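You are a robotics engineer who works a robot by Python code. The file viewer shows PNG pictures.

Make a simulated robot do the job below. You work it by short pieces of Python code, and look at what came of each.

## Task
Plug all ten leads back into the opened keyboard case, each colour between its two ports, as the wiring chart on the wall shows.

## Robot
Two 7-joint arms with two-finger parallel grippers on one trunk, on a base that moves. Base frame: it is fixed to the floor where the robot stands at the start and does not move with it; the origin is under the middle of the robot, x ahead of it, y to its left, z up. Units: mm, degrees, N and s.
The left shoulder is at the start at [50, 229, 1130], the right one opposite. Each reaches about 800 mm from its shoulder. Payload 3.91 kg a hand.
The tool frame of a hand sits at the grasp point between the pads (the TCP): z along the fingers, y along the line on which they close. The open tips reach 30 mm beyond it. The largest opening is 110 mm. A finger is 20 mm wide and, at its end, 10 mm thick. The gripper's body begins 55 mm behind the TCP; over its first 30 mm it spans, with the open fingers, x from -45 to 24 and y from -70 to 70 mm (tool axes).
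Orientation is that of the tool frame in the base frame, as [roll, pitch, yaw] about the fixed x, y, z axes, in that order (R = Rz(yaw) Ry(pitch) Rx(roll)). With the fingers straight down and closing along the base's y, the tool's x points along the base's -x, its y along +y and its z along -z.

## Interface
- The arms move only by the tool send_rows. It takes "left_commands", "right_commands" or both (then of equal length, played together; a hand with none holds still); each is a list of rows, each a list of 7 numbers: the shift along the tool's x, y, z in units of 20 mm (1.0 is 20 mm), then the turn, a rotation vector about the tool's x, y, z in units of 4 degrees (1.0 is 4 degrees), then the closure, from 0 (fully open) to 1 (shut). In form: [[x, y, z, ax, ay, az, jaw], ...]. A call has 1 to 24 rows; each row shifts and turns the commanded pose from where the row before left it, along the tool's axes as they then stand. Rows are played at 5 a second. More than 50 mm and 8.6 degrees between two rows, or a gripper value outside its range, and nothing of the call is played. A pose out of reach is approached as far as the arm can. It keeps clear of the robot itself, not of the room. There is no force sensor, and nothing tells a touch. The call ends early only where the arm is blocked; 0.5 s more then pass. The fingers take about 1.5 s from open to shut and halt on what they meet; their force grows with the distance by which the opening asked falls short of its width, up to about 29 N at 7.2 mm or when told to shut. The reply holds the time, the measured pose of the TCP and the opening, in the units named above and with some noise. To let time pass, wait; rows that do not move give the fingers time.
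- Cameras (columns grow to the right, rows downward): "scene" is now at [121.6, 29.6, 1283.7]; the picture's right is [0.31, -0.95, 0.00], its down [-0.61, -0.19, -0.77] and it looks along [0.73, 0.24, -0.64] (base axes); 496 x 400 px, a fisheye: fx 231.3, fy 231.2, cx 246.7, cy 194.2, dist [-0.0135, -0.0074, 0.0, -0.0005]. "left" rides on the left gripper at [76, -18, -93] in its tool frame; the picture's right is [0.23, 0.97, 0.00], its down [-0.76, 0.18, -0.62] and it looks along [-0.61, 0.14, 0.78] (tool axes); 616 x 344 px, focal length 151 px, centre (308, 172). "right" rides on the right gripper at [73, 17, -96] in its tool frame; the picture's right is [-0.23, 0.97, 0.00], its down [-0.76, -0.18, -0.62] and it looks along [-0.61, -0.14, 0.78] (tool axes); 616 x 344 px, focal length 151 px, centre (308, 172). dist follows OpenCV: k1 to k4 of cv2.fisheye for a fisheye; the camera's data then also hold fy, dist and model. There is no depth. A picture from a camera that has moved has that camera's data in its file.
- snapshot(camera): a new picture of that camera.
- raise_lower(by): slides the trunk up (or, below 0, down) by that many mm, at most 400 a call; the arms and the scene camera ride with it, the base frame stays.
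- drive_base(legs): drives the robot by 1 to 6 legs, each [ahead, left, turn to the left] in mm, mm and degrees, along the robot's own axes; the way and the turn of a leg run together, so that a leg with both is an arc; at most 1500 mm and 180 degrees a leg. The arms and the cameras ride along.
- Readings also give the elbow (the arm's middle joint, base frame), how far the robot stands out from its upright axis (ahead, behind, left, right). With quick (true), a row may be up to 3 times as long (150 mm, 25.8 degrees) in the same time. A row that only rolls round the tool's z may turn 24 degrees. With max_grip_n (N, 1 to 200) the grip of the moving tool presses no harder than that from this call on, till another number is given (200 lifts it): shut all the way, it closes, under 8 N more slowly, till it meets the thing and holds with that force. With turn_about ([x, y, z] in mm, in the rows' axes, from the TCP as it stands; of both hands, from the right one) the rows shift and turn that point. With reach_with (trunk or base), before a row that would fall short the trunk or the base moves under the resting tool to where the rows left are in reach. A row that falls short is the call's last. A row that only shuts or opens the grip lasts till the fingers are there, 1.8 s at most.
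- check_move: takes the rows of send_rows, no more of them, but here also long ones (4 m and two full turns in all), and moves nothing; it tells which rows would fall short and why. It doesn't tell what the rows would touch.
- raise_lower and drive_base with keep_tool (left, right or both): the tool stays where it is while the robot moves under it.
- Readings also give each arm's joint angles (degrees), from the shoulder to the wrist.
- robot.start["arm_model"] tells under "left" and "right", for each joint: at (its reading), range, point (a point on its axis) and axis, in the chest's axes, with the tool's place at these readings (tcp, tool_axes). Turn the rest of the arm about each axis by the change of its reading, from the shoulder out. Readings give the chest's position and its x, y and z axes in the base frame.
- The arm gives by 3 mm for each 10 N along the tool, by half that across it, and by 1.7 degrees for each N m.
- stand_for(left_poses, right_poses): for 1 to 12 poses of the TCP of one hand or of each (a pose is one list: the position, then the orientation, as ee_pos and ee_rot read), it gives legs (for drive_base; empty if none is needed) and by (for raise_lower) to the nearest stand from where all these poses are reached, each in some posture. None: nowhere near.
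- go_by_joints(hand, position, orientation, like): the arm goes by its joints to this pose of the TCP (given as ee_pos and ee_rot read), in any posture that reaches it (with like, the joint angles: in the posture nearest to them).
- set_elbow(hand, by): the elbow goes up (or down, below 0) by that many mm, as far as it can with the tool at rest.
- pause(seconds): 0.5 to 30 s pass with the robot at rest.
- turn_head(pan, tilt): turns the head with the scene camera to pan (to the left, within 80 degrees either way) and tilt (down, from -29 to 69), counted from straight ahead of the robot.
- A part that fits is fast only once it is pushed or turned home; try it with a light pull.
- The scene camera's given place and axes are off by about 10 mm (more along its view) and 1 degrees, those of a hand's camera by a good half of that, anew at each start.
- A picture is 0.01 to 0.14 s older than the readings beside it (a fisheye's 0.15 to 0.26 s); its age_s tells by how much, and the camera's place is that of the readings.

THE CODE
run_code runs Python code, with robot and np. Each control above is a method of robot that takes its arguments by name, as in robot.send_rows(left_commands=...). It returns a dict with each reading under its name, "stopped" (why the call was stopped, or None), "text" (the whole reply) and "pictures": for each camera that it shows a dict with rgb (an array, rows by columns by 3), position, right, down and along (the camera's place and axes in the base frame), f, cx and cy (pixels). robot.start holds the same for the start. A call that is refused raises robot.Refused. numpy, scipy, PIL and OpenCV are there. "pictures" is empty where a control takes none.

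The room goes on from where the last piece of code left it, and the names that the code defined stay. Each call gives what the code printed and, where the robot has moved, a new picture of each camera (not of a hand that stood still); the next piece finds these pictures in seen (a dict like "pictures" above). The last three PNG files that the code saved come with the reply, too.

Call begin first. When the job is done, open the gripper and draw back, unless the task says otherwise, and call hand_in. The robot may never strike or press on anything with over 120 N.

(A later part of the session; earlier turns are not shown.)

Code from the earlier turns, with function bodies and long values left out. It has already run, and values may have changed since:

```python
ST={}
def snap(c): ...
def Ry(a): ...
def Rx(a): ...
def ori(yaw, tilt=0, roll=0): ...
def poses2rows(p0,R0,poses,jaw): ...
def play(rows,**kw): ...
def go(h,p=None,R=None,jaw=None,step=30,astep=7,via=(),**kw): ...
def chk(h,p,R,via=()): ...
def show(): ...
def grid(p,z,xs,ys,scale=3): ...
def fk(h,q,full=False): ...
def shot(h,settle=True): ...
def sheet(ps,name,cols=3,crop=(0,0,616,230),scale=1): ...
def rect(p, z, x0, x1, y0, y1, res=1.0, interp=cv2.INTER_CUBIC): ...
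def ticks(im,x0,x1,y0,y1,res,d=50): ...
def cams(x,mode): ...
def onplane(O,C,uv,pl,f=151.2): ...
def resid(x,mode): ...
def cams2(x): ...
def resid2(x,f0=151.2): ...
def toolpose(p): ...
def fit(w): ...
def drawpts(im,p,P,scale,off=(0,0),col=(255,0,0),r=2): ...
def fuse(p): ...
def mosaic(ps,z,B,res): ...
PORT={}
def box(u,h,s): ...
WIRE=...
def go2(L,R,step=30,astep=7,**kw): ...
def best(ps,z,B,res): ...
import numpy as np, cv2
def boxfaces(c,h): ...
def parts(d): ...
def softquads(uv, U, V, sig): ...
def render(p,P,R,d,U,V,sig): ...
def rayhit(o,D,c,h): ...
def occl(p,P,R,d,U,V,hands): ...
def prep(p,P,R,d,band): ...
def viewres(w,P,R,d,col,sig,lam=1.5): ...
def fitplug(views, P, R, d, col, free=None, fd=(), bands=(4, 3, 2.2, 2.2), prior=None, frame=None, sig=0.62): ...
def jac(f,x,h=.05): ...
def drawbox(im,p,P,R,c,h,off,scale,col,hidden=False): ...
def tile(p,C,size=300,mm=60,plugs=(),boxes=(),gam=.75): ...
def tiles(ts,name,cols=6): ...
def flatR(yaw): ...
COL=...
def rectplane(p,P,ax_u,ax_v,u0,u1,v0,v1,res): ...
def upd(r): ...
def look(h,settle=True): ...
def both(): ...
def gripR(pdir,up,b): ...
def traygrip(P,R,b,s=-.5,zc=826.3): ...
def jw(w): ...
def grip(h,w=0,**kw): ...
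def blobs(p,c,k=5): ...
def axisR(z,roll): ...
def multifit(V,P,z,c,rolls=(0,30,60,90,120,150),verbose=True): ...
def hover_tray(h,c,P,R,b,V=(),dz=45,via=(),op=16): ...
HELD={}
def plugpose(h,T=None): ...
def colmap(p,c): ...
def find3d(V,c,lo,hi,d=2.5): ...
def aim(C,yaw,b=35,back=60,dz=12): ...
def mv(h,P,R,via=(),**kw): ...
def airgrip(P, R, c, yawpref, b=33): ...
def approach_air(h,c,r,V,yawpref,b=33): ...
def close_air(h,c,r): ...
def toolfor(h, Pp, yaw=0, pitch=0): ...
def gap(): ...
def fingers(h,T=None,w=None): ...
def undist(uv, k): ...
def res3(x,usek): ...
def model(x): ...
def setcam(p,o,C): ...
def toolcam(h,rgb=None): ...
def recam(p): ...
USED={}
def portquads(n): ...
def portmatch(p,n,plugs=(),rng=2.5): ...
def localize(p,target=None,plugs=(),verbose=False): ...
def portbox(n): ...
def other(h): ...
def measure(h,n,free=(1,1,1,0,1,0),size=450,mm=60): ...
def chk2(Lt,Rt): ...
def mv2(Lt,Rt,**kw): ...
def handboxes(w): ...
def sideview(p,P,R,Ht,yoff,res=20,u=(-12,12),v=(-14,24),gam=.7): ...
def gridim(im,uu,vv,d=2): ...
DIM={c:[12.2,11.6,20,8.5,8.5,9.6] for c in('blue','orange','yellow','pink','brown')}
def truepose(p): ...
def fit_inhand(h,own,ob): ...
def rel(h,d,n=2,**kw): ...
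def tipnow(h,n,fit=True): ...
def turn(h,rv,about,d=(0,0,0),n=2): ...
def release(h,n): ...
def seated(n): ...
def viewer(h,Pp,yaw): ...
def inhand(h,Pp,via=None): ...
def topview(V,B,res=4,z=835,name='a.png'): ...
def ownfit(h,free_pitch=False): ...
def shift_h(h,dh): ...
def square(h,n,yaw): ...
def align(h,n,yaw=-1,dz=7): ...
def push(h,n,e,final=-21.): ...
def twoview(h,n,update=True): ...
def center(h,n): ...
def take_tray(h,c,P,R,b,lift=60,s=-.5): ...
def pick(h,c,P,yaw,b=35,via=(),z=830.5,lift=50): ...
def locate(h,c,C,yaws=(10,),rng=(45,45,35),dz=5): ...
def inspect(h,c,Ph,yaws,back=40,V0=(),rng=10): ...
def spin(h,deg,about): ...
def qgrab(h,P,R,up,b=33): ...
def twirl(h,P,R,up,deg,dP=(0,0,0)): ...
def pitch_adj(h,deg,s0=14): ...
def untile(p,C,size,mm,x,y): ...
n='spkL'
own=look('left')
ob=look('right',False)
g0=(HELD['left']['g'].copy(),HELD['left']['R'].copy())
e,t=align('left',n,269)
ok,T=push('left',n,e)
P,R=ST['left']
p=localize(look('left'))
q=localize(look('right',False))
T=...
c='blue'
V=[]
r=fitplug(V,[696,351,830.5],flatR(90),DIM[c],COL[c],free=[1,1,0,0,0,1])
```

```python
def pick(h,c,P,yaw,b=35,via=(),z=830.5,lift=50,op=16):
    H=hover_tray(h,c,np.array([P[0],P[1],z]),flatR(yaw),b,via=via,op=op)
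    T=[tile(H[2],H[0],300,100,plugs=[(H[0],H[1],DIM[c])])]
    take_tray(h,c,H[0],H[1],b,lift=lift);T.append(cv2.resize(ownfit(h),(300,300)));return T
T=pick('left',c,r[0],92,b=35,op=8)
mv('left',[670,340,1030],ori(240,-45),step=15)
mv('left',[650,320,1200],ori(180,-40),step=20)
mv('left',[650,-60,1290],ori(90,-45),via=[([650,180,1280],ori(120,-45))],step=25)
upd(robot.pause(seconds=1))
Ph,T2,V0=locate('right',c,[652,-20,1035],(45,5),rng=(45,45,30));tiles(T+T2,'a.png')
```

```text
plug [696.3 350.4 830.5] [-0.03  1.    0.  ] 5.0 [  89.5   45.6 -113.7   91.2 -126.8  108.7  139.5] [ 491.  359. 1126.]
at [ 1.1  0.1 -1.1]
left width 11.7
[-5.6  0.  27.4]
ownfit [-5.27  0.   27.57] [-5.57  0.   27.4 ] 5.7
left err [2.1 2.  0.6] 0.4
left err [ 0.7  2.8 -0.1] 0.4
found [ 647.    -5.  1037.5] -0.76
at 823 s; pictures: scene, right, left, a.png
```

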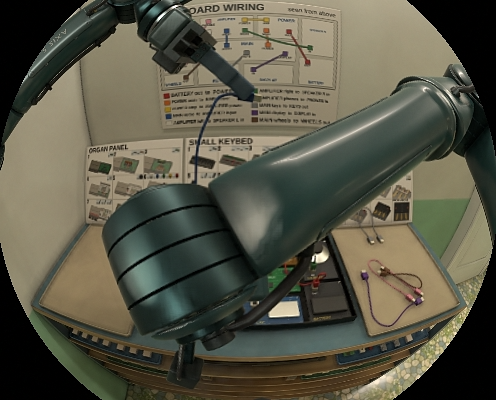

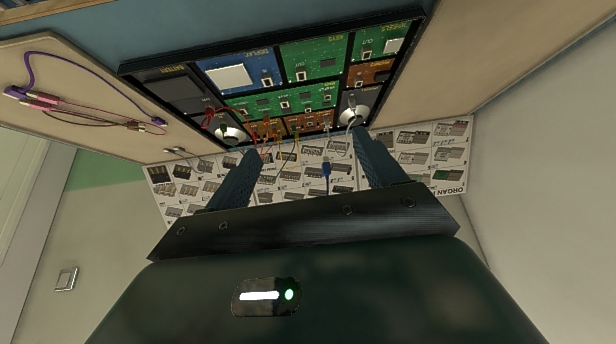

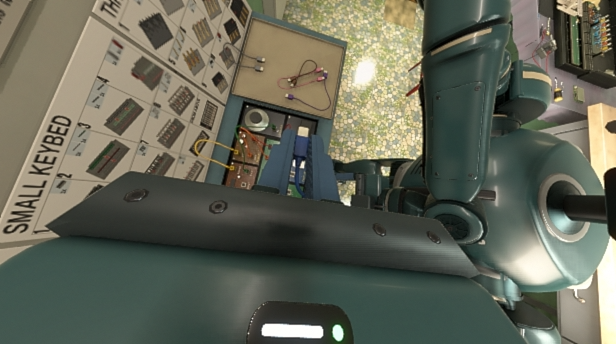

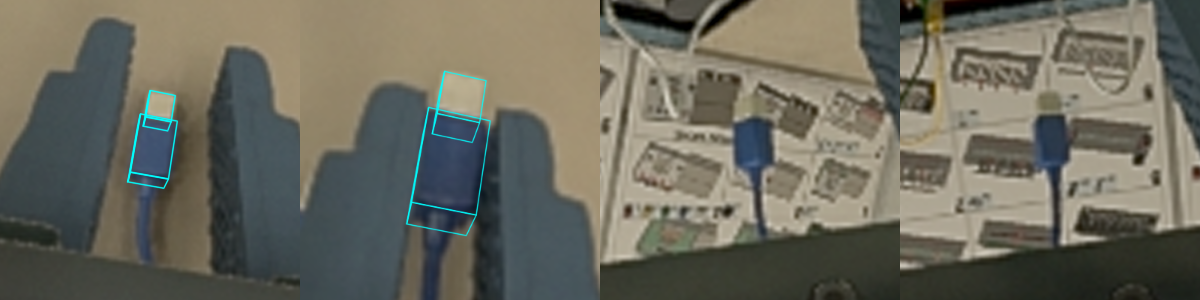

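```python
r,V=inspect('right',c,Ph,[-15,22,58])
T=[tile(p,r[0],400,60,plugs=[r[:3]]) for p in V]
Pt,Rt,up,yaw=airgrip(r[0],r[1],c,20);print(yaw)
if r[3]<11.5:
    mv('right',*aim(r[0],(yaw+58)/2,back=45,dz=8))
    r2,T2=approach_air('right',c,r,V,20);T+=T2[1:]+[close_air('right',c,r2)]
tiles(T,'a.png')
```

```text
right err [ 1.  -0.7  2. ] 0.3
right err [-1.6 -0.7 -1.2] 0.4
blob [ 654.5   -8.8 1036.2] -0.84
[ 653.6   -7.  1031.7] z [-0.01  0.06 -1.  ] x [ 0.98 -0.22 -0.03] 10.2
[ 653.6   -7.  1031.7] z [-0.01  0.06 -1.  ] x [ 0.98 -0.22 -0.03] 10.2
[ 653.6   -7.  1031.7] z [-0.01  0.06 -1.  ] x [ 0.98 -0.22 -0.03] 10.2
[ 653.3   -7.4 1031.9] z [-0.08  0.01 -1.  ] x [ 0.88 -0.47 -0.07] 11.64
-12.432357635242083
yaw -12
moved [-0.4 -0.3  0.4] 11.4
in hand [ 0.7 -1.2 28.3] 23.5
right width 0.0
at 836 s; pictures: scene, right, a.png
```

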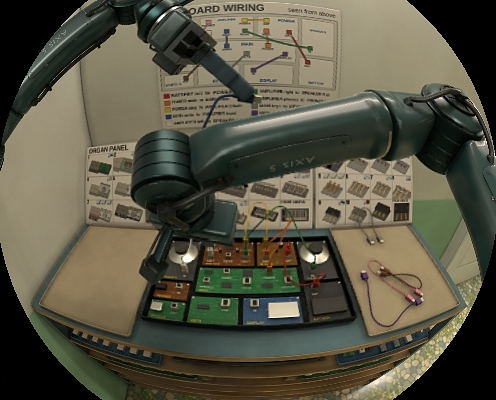

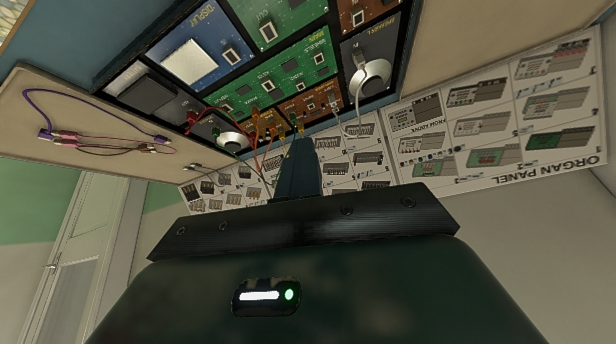

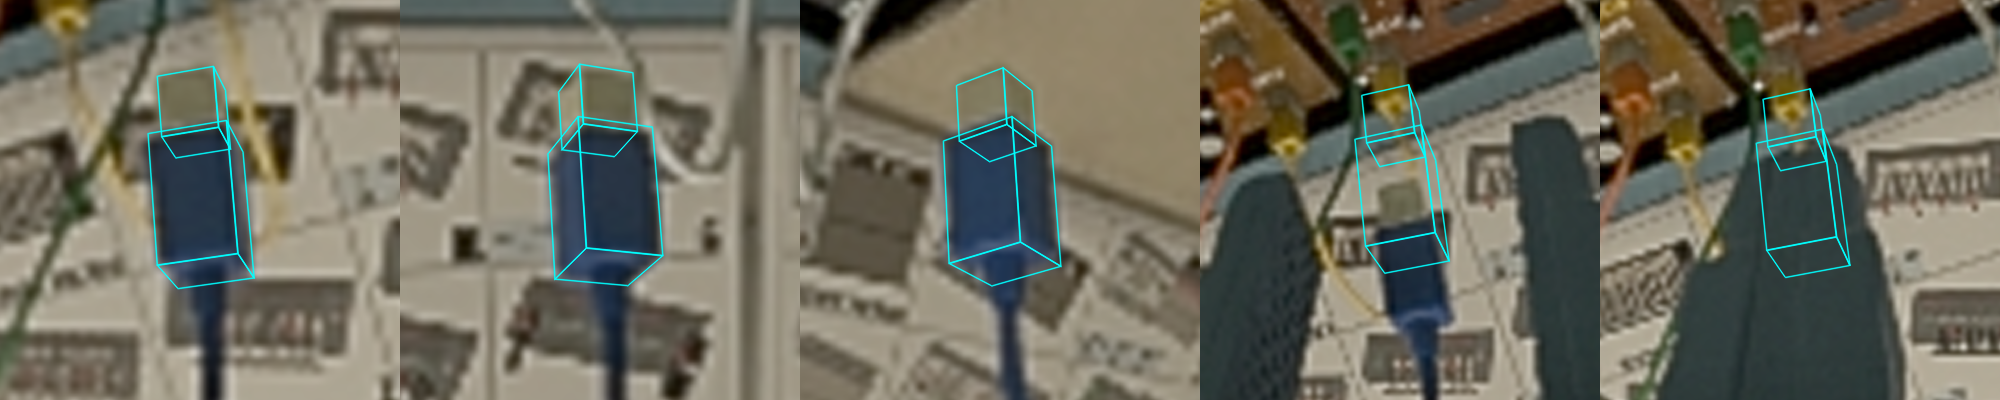

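```python
del HELD['right'];grip('right',40)
go('right',ST['right'][0]+up*70,None,step=10)
mv('right',*aim(r[0],58,back=110,dz=70,b=50),jaw=jw(90));upd(robot.pause(seconds=1));p=look('right');s=snap('scene')
im=tile(p,r[0]+[0,0,90],700,330);im2=tile(s,r[0]+[0,0,110],700,330)
tiles([im,im2],'a.png')
```

```text
right width 39.9
at 844 s; pictures: scene, right, a.png
```

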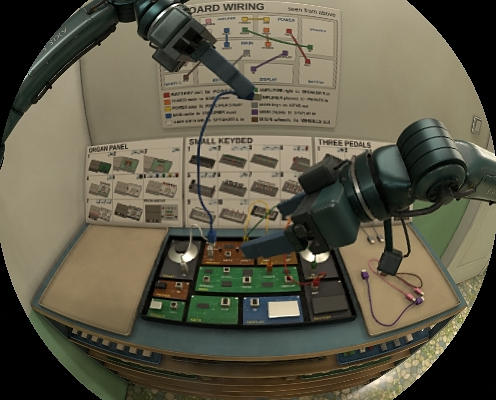

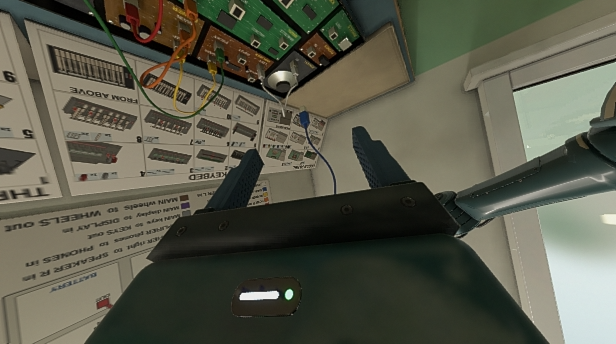

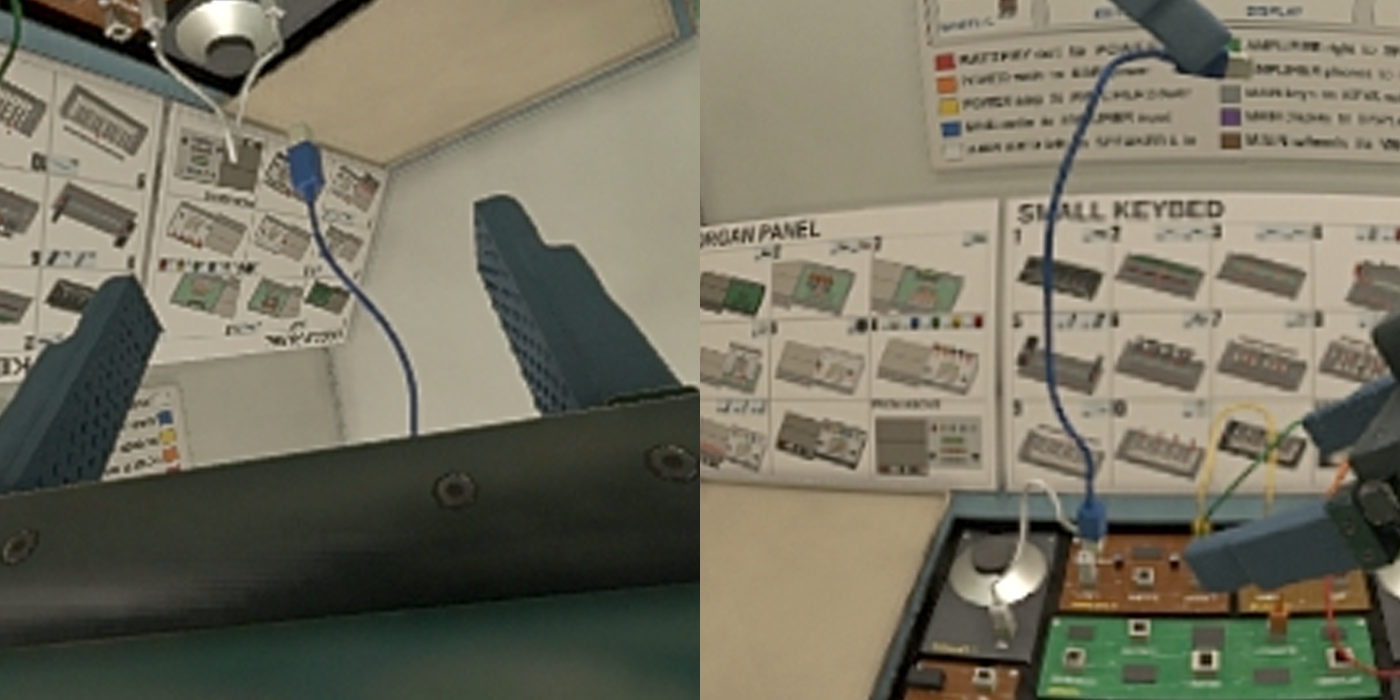

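```python
if not spin('left',-55,r[0]): spin('left',-35,r[0])
upd(robot.pause(seconds=1.5));p=look('right');s=snap('scene')
T=[tile(p,r[0]+[0,0,90],400,330),tile(s,r[0]+[0,0,110],400,330)]
r,V=inspect('right',c,r[0],[58,20,-18],back=55,rng=25)
T+=[tile(p,r[0],400,60,plugs=[r[:3]]) for p in V];tiles(T,'a.png')
```

```text
left err [ 0.1 -2.4  0.6] 0.3
right err [-0.  -2.2 -0.3] 0.3
blob [ 652.4  -12.  1036.7] -0.8
[ 652.5  -11.  1031.2] z [-0.    0.07 -1.  ] x [ 0.39 -0.92 -0.07] 11.8
[ 652.5  -11.  1031.2] z [-0.    0.07 -1.  ] x [ 0.39 -0.92 -0.07] 11.81
[ 652.7  -11.1 1031. ] z [-0.02  0.05 -1.  ] x [ 1.   -0.   -0.02] 12.34
[ 652.7  -11.1 1030.9] z [-0.01  0.05 -1.  ] x [ 1.   -0.   -0.02] 12.35
at 855 s; pictures: scene, right, left, a.png
```

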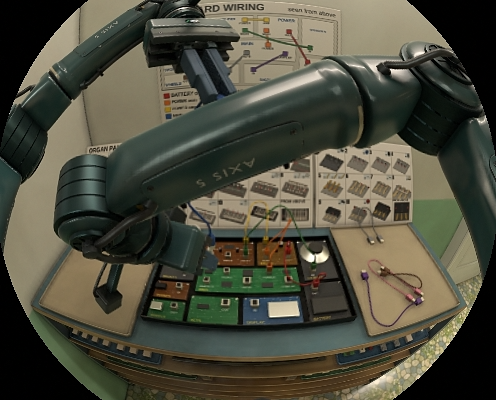

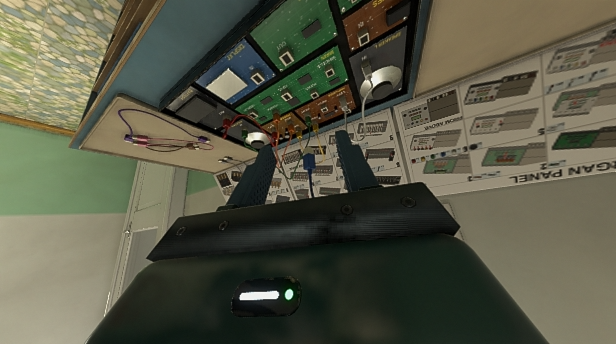

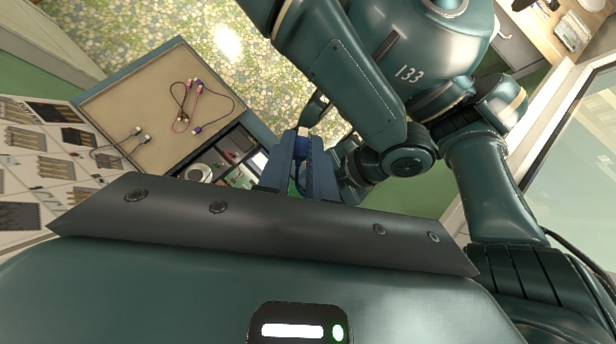

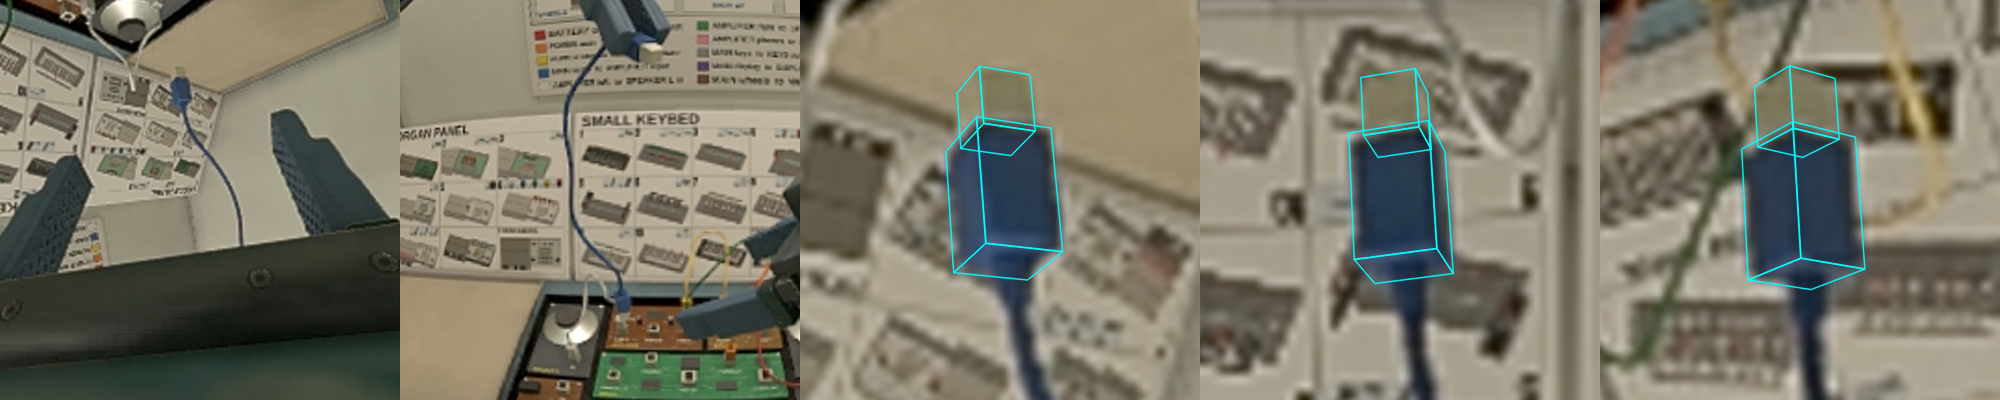

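```python
mv('right',*aim(r[0],10,back=55,dz=8))
r2,T=approach_air('right',c,r,V,20,b=36)
if r2[3]<14: T.append(close_air('right',c,r2))
tiles(T,'a.png');print(gap() if len(HELD)==2 else '')
```

```text
yaw 23
moved [-0.1  0.3  0.1] 12.6
in hand [-0.2 -0.5 26.5] 10.0
right width 11.7
244.0
at 862 s; pictures: scene, right, a.png
```

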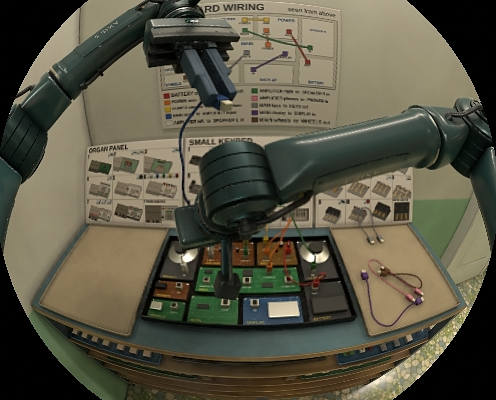

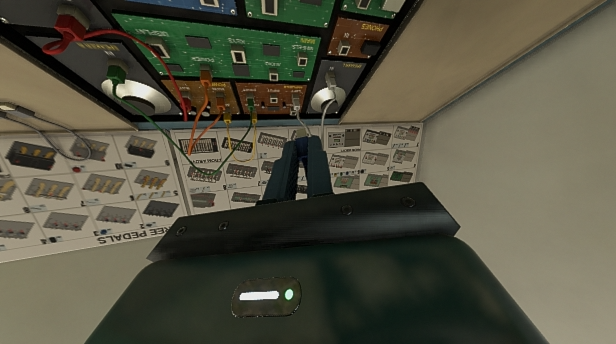

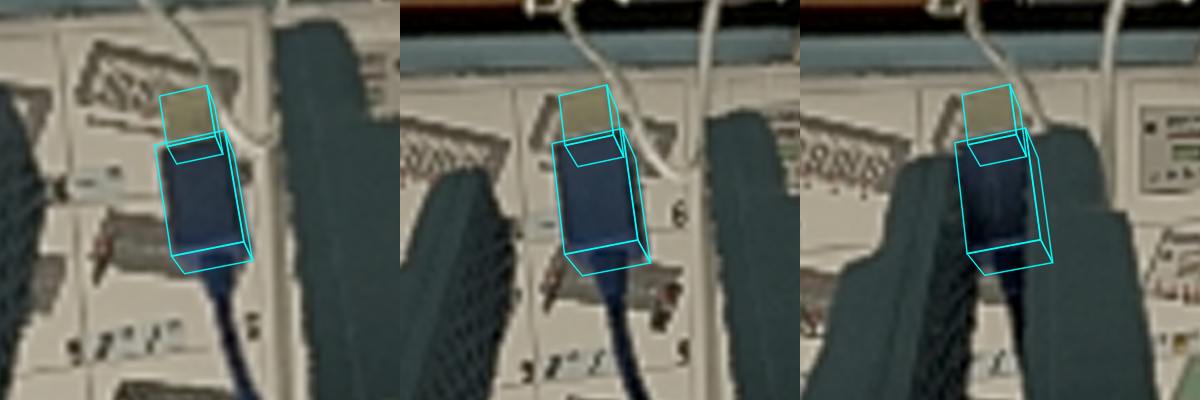

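```python
mv2(([640,30,1220],ori(35,-30)),toolfor('right',[640,-70,1020],10),step=20);print(gap())
mv2(([630,80,1120],ori(20,5)),toolfor('right',[630,-110,1010],0),step=20);print(gap())
mv2(toolfor('left',[650,70,1000],0),toolfor('right',[625,-115,1005],0),step=20);print(gap())
T=inhand('right',[625,-110,1000])[1:];T+=inhand('left',[625,40,1010])[1:]
tiles(T,'a.png',4)
```

```text
199.0
209.0
186.0
right loc [ 0.3 -0.5  0.1 -0.  -0.  -0.1] 4 rms 0.04 []
left loc [ 0.3 -0.7  0.2 -0.  -0.  -0. ] 6 rms 0.06 []
g [-0.06  0.16 26.87] was [-0.2  0.  26.5] b 38.0 cost 9.3
left loc [ 0.4 -0.7 -0.2 -0.  -0.  -0.1] 5 rms 0.09 []
right loc [-0.3 -0.2  0.1 -0.  -0.   0. ] 7 rms 0.06 []
g [-5.09 -0.15 28.82] was [-5.3  0.  27.6] b 34.8 cost 9.7
at 871 s; pictures: scene, right, left, a.png
```

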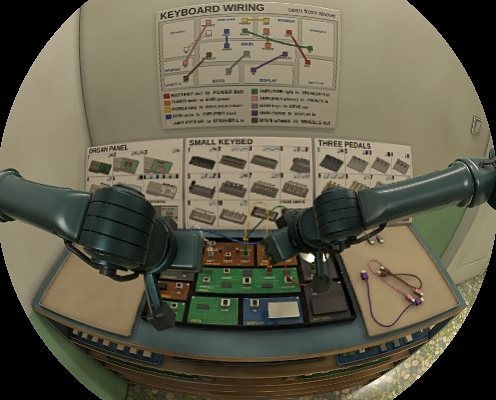

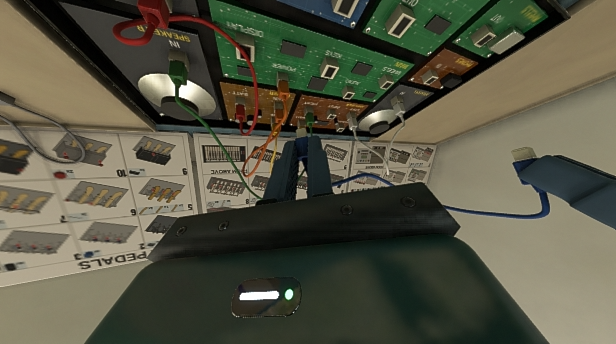

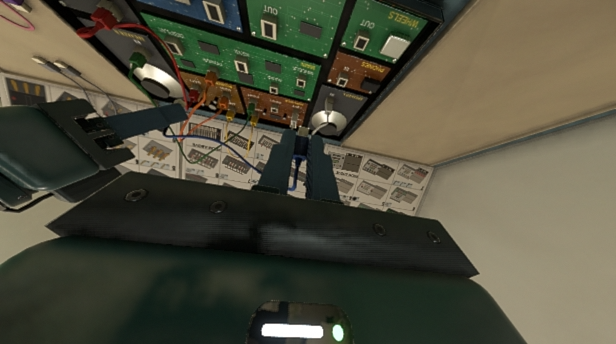

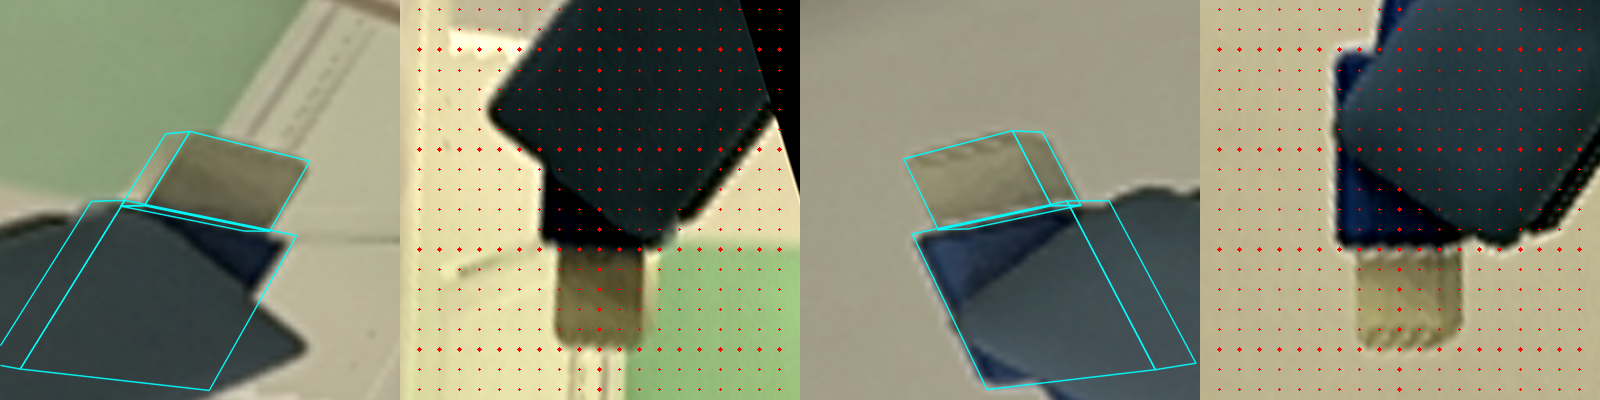

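```python
n='amp_input'
mv2(toolfor('left',[660,150,1000],0),toolfor('right',[680,-30,960],0),step=15);print(gap())
mv2(toolfor('left',[710,150,975],-5),toolfor('right',[785,-22,892],-1),step=12);print(gap())
e,t=align('right',n);ok,T=push('right',n,e);print(ok)
q=localize(look('left',False),n,[plugpose('right')]);tiles([t]+T+[tile(q,PORT[n]+[0,0,30],400,200)],'a.png')
```

```text
184.0
207.0
right loc [-0.4 -0.9 -0.  -0.   0.  -0. ] 2 rms 0.1 [(array([0.09, 0.06]), np.float64(0.62))]
tip-port [-0.74 -0.08  6.27] axis [ 0.003  0.002 -1.   ] slip [-0.2 -0.2 -0.4]
right loc [-0.3 -0.9  0.2 -0.  -0.  -0. ] 2 rms 0.07 [(array([0.02, 0.04]), np.float64(0.72))]
tip-port [-0.73 -0.15  6.47] axis [ 0.003  0.002 -1.   ] slip [-0.2 -0.2 -0.4]
right loc [-0.1 -0.7  1.  -0.  -0.  -0. ] 3 rms 0.07 [(array([0.04, 0.08]), np.float64(0.66))]
tip-port [-0.58  0.01  6.41] axis [ 0.002  0.001 -1.   ] slip [-0.2 -0.2 -0.4]
right loc [-0.4 -0.7  0.4 -0.  -0.  -0. ] 2 rms 0.08 []
tip-port [-1.38 -0.01  1.84] axis [ 0.003  0.002 -1.   ] 
right loc [-0.1 -0.6  0.2 -0.  -0.  -0. ] 2 rms 0.08 []
tip-port [-0.1  -0.01 -3.09] axis [ 0.006  0.002 -1.   ] slip [-0.2  0.  -0.4]
cmd -12 right loc [-0.6  0.3  0.1  0.   0.  -0. ] 2 rms 0.11 []
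tip-port [ 0.11 -0.22 -6.47] axis [ 0.011  0.003 -1.   ] slip [-0.2  0.1 -0.6]
cmd -17 right loc [-0.3 -0.8  0.3 -0.  -0.  -0. ] 2 rms 0.07 []
tip-port [ 0.19  0.03 -9.97] axis [ 0.015  0.002 -1.   ] slip [-0.2 -0.1 -0.5]
cmd -21.0 right loc [-0.3 -0.4  0.3  0.  -0.  -0. ] 2 rms 0.12 []
tip-port [  0.24   0.03 -10.21] axis [ 0.02   0.001 -1.   ] slip [-0.3 -0.1 -0.7]
right loc [-0.3 -0.5  0.2 -0.  -0.  -0. ] 2 rms 0.09 []
tip-port [ 1.400e-01  1.000e-02 -1.014e+01] axis [ 0.002  0.001 -1.   ] 
True
left loc [ 0.  -0.8  0.4 -0.1 -0.  -0. ] 2 rms 0.09 []
at 888 s; pictures: scene, right, left, a.png
```

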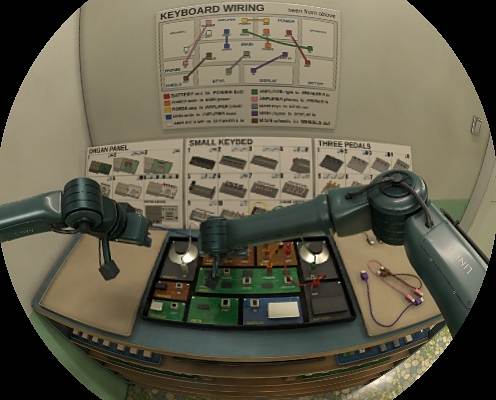

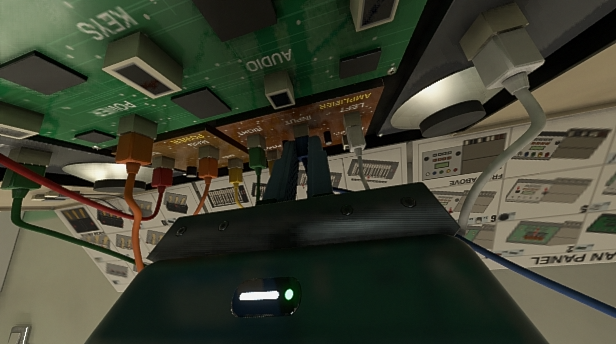

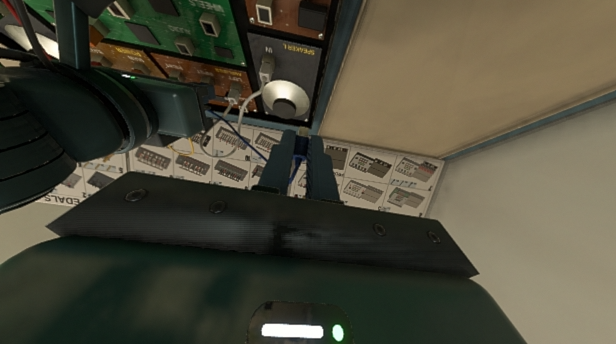

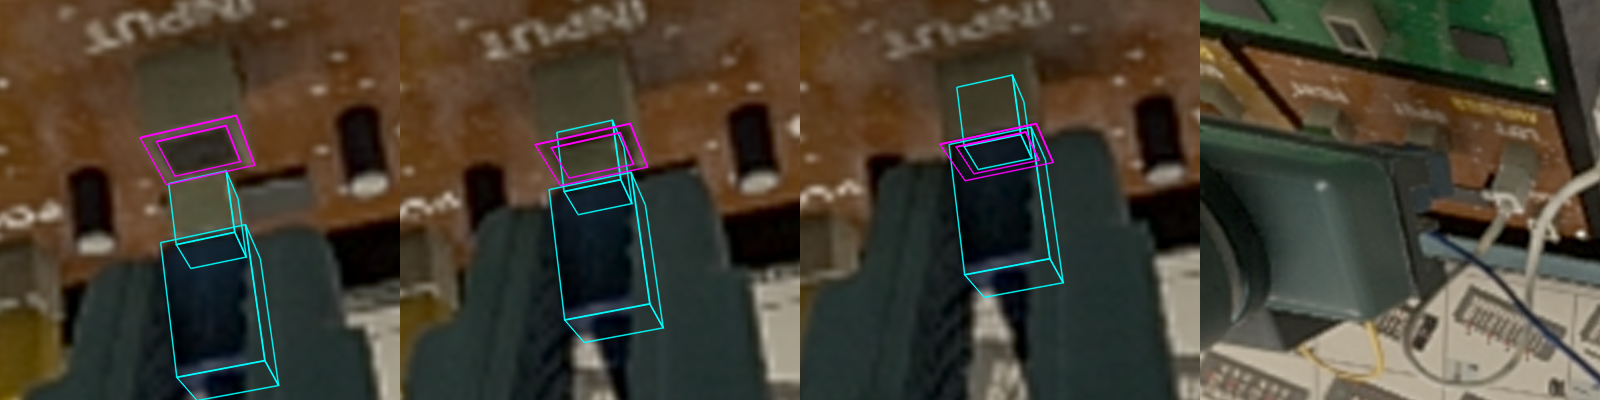

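```python
import inspect as _ins
print(PORT); print(WIRE); print(DIM); print(USED); print(HELD)
show()
```

```text
{'amp_phones': array([844.3765875 ,  24.601345  , 847.30664061]), 'amp_power': array([842.83827306, -70.96363482, 847.30664061]), 'pow_amp': array([ 842.06375778, -126.75243425,  847.30664061]), 'amp_left': array([800.56104892,  25.26505644, 847.30664061]), 'amp_input': array([799.86184962, -22.52832207, 847.30664061]), 'amp_right': array([799.09336593, -70.30245652, 847.30664061]), 'pow_main': array([ 798.26530884, -126.06842461,  847.30664061]), 'pow_batt': array([ 797.28548838, -185.79730192,  847.30664061]), 'spkL': array([743.78973068,  87.87324258, 847.30664061]), 'main_audio': array([742.11096391, -21.63967999, 847.30664061]), 'main_power': array([ 740.49695503, -129.16420888,  847.30664061]), 'spkR': array([ 738.71463276, -242.70026278,  847.30664061]), 'main_wheels': array([711.01779767,  26.65226923, 847.30664061]), 'main_keys': array([709.43350183, -72.92126255, 847.30664061]), 'main_display': array([ 707.90530585, -174.47241264,  847.30664061]), 'phones': array([688.16361627,  92.70598769, 847.30664061]), 'batt': array([ 681.09345769, -235.74876846,  847.30664061]), 'keys': array([644.47300747, -24.0871592 , 847.30664061]), 'display': array([643.46104813, -89.80093308, 847.30664061]), 'wheels': array([628.39040252,  93.42056646, 847.30664061])}
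{'red': ('pow_batt', 'batt'), 'orange': ('pow_main', 'main_power'), 'yellow': ('amp_power', 'pow_amp'), 'blue': ('amp_input', 'main_audio'), 'white': ('spkL', 'amp_left'), 'green': ('amp_right', 'spkR'), 'pink': ('phones', 'amp_phones'), 'gray': ('keys', 'main_keys'), 'purple': ('display', 'main_display'), 'brown': ('wheels', 'main_wheels')}
{'blue': [12.2, 11.6, 20, 8.5, 8.5, 9.6], 'orange': [12.2, 11.6, 20, 8.5, 8.5, 9.6], 'yellow': [12.2, 11.6, 20, 8.5, 8.5, 9.6], 'pink': [12.2, 11.6, 20, 8.5, 8.5, 9.6], 'brown': [12.2, 11.6, 20, 8.5, 8.5, 9.6], 'red': [12.2, 11.6, 20, 8.5, 4.5, 9.6], 'white': [12.2, 11.6, 20, 8.5, 4.5, 9.6], 'green': [12.2, 11.6, 20, 8.5, 4.5, 9.6], 'gray': [16.2, 11.6, 20, 12.5, 8.5, 9.6], 'purple': [16.2, 11.6, 20, 12.5, 8.5, 9.6]}
{'amp_power': 'yellow', 'pow_amp': 'yellow', 'pow_batt': 'red', 'batt': 'red', 'pow_main': 'orange', 'main_power': 'orange', 'amp_right': 'green', 'spkR': 'green', 'amp_left': 'white', 'spkL': 'white'}
{'left': {'c': 'blue', 'g': array([-5.09449934, -0.14854492, 28.81812593]), 'R': array([[ 7.52368650e-18,  8.20988504e-01,  5.70944723e-01],
       [-1.00000000e+00,  8.81496810e-17, -1.27070482e-16],
       [ 1.67562695e-16, -5.70944723e-01,  8.20988504e-01]])}, 'right': {'c': 'blue', 'g': array([-0.05669683,  0.3       , 26.86646137]), 'R': array([[ 7.57466968e-18, -7.87601374e-01,  6.16185098e-01],
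       [ 1.00000000e+00,  7.20717758e-17,  1.12842944e-16],
       [ 1.33833549e-16,  6.16185098e-01,  7.87601374e-01]])}}
left [688.3 153.  996.6] z [ 0.57 -0.04 -0.82] x [-0.82  0.07 -0.57] w 11.7 q [ 105.4   62.4 -103.6  125.2 -114.9   68.8 -115.9] elb [ 423.  417. 1173.]
right [783.7 -22.  878.1] z [ 0.62 -0.01 -0.79] x [-0.79  0.01 -0.62] w 11.7 q [  94.3   -2.  -116.4   76.1 -121.1   62.2  -84.9] elb [ 573. -282. 1147.]
chest [ 216.   -79.2 1133.7] t 888.4
at 888 s; pictures: none, as the robot has not moved
```

```python
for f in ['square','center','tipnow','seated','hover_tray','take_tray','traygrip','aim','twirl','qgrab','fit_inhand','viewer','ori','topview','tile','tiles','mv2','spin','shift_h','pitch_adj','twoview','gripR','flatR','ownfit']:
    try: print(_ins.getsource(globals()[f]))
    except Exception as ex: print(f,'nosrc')
release('right','amp_input')
Pt,Rt=ST['right'];go('right',Pt-Rt[:,2]*70,Rt,step=15)
p=look('right')
mv('right',np.array([640,-200,1000.]),ori(30,30))
q=look('right');s=snap('scene')
tiles([tile(p,PORT['amp_input']+[0,0,10],450,200),tile(q,PORT['main_audio']+[0,0,10],450,250)],'a.png',2)
```

```text
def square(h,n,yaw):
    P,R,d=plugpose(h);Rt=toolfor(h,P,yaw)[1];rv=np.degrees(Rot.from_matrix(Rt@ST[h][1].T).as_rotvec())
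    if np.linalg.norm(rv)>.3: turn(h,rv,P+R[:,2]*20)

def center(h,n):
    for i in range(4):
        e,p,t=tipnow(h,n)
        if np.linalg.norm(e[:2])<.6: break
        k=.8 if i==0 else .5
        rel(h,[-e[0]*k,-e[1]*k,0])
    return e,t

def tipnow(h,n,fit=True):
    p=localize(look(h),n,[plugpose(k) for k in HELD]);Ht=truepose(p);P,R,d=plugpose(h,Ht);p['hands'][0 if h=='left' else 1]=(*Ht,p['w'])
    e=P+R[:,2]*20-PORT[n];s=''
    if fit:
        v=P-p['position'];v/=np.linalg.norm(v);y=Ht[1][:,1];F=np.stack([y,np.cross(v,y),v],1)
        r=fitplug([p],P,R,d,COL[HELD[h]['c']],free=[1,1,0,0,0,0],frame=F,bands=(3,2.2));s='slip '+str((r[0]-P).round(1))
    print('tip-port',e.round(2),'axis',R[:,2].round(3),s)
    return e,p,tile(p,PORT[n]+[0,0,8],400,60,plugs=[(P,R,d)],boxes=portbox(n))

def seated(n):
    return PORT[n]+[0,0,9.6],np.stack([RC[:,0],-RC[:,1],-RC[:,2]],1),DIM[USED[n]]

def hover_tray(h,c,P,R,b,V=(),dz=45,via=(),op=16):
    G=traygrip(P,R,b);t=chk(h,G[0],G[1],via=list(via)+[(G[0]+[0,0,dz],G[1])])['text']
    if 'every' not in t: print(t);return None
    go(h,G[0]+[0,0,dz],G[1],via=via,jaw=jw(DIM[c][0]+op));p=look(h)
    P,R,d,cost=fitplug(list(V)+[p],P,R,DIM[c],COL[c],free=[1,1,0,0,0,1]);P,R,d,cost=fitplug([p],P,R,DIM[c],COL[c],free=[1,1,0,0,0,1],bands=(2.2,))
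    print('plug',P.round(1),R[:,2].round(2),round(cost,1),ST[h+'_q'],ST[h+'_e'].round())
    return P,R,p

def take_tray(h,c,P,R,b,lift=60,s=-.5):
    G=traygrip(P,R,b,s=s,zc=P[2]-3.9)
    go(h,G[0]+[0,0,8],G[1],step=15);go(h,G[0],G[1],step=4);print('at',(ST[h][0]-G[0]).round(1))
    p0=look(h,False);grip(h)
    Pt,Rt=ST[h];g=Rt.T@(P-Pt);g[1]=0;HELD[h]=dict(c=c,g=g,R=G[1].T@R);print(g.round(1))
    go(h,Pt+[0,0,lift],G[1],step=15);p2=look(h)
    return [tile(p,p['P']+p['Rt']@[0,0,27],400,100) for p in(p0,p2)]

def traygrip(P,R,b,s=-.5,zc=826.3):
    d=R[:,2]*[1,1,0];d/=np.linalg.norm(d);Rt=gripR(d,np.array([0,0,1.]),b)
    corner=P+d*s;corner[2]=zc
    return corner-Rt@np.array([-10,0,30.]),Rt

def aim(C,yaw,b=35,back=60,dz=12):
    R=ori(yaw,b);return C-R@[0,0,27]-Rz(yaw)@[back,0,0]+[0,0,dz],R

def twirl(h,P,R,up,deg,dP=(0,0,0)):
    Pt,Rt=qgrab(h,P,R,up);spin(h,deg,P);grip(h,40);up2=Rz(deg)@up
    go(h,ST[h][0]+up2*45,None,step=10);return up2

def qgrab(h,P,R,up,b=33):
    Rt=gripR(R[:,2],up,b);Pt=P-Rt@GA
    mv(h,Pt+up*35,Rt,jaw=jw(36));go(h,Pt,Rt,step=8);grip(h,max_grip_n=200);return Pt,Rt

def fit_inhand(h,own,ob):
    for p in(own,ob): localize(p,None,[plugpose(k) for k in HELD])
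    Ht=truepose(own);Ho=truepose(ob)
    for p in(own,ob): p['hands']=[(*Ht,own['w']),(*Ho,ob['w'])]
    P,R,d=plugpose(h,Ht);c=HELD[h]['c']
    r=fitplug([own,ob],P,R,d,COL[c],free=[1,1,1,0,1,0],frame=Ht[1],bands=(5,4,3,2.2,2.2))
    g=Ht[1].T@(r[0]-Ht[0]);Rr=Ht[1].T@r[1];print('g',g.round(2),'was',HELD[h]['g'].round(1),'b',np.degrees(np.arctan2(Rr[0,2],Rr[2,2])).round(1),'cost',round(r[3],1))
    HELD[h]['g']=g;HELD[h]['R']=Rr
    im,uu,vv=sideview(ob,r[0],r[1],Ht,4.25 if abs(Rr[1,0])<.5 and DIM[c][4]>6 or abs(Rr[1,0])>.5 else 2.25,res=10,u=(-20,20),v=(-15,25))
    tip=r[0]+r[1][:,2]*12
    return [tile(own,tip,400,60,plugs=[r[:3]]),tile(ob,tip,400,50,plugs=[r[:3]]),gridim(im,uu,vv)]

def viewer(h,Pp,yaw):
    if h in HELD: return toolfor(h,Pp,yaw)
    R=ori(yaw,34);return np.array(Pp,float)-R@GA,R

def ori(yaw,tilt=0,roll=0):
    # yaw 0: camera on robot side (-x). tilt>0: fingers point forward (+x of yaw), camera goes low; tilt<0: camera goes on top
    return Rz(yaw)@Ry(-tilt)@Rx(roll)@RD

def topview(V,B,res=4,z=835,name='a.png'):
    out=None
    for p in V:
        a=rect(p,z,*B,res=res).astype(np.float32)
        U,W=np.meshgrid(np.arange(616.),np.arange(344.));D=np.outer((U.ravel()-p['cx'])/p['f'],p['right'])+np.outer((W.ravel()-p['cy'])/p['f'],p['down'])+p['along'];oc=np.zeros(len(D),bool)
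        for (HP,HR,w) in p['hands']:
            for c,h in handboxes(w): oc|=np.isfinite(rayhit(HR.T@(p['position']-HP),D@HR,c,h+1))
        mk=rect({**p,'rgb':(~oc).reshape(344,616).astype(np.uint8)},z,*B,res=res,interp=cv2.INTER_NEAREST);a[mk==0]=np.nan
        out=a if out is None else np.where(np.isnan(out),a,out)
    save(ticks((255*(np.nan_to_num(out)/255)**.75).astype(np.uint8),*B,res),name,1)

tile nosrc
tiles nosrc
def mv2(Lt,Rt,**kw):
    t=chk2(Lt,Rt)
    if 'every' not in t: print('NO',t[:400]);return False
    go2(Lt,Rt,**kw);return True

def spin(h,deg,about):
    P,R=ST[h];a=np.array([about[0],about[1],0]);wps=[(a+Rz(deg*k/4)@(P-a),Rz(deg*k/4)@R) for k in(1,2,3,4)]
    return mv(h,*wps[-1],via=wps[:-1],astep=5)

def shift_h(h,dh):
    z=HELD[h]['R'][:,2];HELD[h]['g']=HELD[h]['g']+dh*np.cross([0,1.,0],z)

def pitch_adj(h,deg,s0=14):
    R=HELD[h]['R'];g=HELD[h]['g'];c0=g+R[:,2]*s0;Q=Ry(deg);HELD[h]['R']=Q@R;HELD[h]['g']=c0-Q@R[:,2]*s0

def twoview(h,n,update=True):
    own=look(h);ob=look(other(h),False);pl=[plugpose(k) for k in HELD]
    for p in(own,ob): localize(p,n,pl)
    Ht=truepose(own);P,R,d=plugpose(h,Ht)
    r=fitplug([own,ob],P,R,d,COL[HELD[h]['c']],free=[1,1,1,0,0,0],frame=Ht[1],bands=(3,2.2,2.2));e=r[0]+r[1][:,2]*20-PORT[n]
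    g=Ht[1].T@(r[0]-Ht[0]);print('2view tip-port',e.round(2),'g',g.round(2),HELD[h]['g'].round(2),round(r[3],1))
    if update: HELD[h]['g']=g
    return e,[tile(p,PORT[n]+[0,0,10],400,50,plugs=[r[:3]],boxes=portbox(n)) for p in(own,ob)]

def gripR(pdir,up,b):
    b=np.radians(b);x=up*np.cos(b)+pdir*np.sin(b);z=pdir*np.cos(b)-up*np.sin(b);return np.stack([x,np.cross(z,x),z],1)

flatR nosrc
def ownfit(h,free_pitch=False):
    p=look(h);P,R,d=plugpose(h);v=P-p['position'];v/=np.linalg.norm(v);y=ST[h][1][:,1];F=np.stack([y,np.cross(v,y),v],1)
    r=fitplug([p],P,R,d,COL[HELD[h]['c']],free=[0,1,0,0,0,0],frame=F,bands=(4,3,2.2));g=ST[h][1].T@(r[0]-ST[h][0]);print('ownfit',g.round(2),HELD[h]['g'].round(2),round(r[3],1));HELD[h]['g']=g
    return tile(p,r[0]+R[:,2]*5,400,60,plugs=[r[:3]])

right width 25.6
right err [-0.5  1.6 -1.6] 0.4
at 895 s; pictures: scene, right, a.png
```

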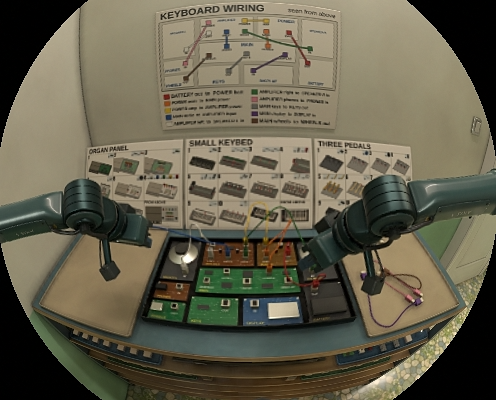

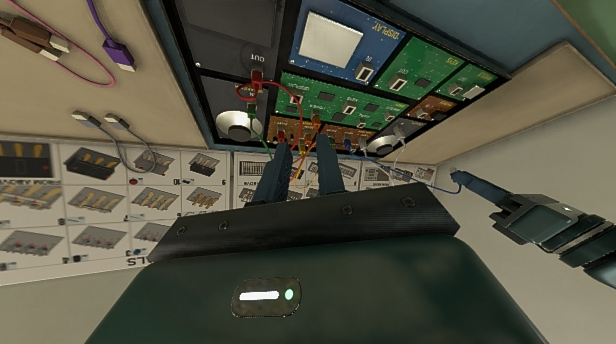

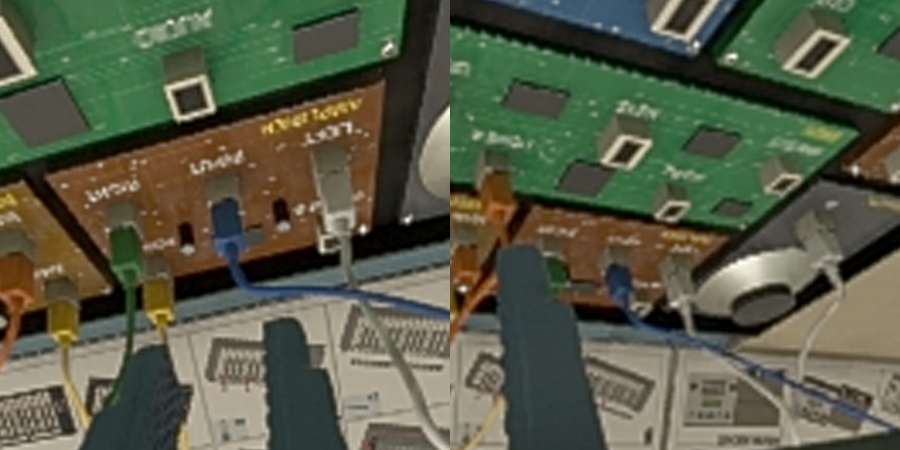

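```python
mv('right',np.array([620,-290,1000.]),ori(35,30))
mv('left',*toolfor('left',[700,-10,975],-1),via=[toolfor('left',[680,70,990],-1)],step=20)
a=look('left');b=look('right',False)
mv('left',*toolfor('left',PORT['main_audio']+[-10,0,65],-1),step=15)
p=look('left');q=look('right',False)
tiles([tile(a,PORT['main_audio']+[0,0,60],450,250),tile(b,PORT['main_audio']+[0,0,80],450,350),tile(p,PORT['main_audio']+[0,0,30],450,200),tile(q,PORT['main_audio']+[0,0,80],450,350)],'a.png',2)
```

```text
right err [ 1.9 -2.7 -0.7] 0.4
left err [ 0.7  1.7 -1.4] 0.3
at 901 s; pictures: scene, right, left, a.png
```

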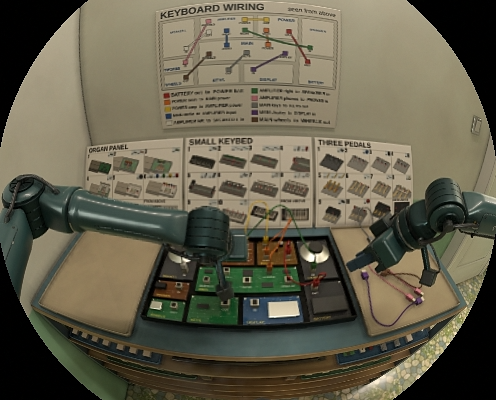

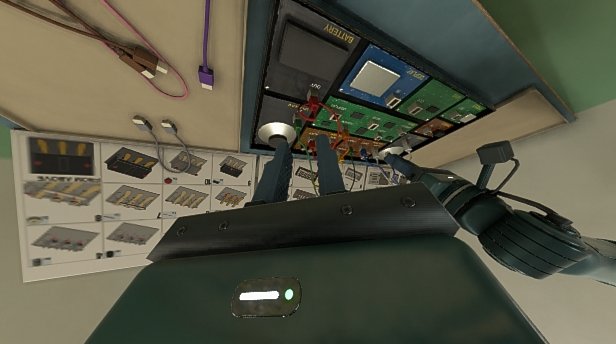

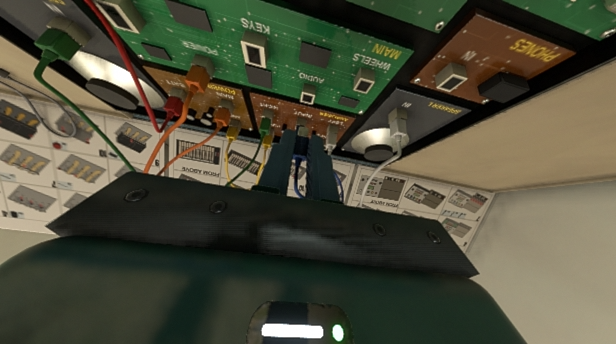

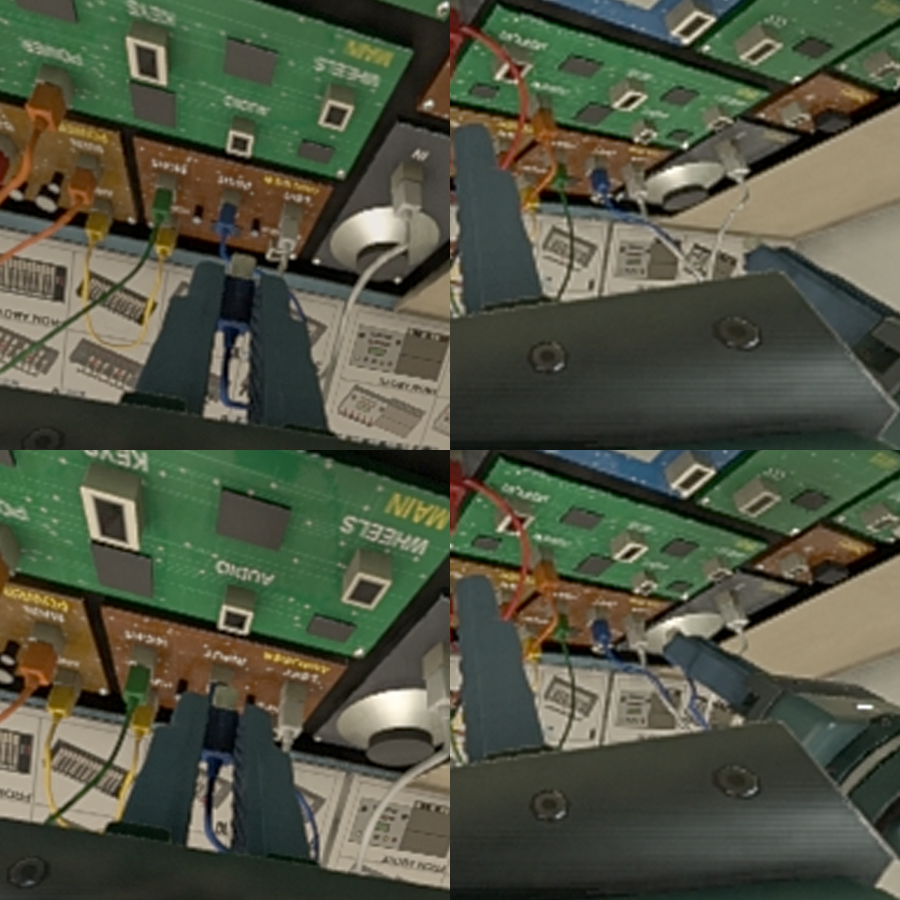

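```python
n='main_audio';e,t=align('left',n,yaw=-1)
tiles([t],'a.png',1)
```

```text
left loc [-0.3  0.1  0.2  0.   0.  -0. ] 5 rms 0.05 [(array([ 0., -0.]), np.float64(0.72))]
tip-port [ 1.17 -0.2   7.75] axis [ 0.002  0.004 -1.   ] slip [ 0.1 -0.1  0.3]
left loc [-0.1  0.3  0.5  0.  -0.  -0. ] 5 rms 0.06 [(array([ 0.02, -0.01]), np.float64(0.72))]
tip-port [ 0.19 -0.13  7.8 ] axis [ 0.003  0.004 -1.   ] slip [ 0.1 -0.1  0.3]
at 904 s; pictures: scene, left, a.png
```

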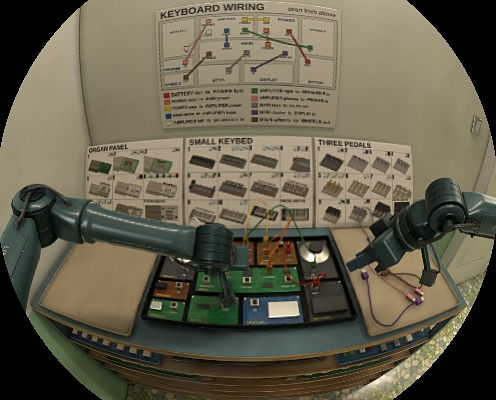

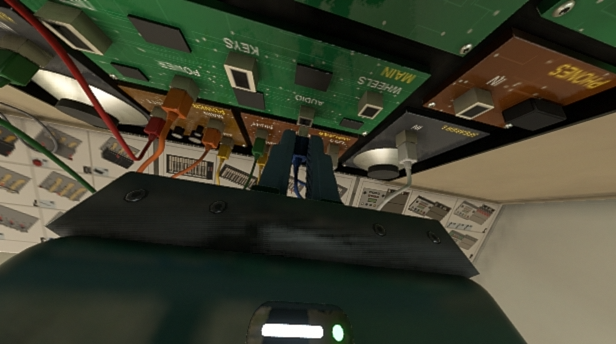

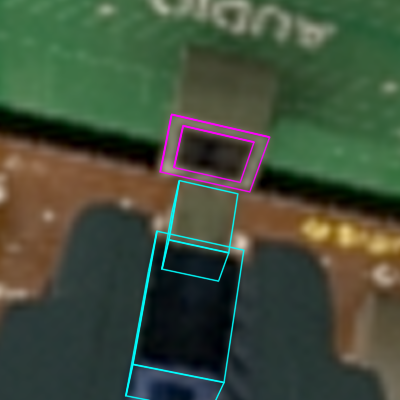

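```python
ok,T=push('left',n,e);print(ok)
tiles(T,'a.png',2)
```

```text
left loc [-0.6  0.1  0.  -0.   0.   0. ] 4 rms 0.03 []
tip-port [0.32 1.17 1.35] axis [ 0.002  0.004 -1.   ] 
left loc [-0.   0.2  0.3  0.1 -0.  -0.1] 4 rms 0.06 []
tip-port [ 0.35 -0.04 -2.91] axis [ 0.001 -0.004 -1.   ] slip [0.  0.3 0.1]
cmd -12 left loc [ 0.2 -0.1  0.1  0.  -0.  -0.1] 4 rms 0.08 []
tip-port [ 0.38 -0.05 -5.81] axis [ 0.008  0.001 -1.   ] slip [-0.   0.1 -0. ]
cmd -17 left loc [ 0.8 -0.1  0.7  0.  -0.  -0.1] 4 rms 0.13 []
tip-port [  0.34  -0.03 -10.65] axis [ 0.008  0.001 -1.   ] slip [-0.1  0.4 -0.2]
cmd -21.0 left loc [ 0.1 -0.4  0.5  0.  -0.  -0. ] 3 rms 0.04 []
tip-port [  0.51  -0.03 -10.8 ] axis [ 0.019  0.    -1.   ] slip [-0.1  0.3 -0.2]
left loc [-0.1 -0.3  0.5  0.  -0.  -0. ] 4 rms 0.05 []
tip-port [ 3.100e-01 -1.000e-02 -1.072e+01] axis [-0.001 -0.002 -1.   ] 
True
at 913 s; pictures: scene, left, a.png
```

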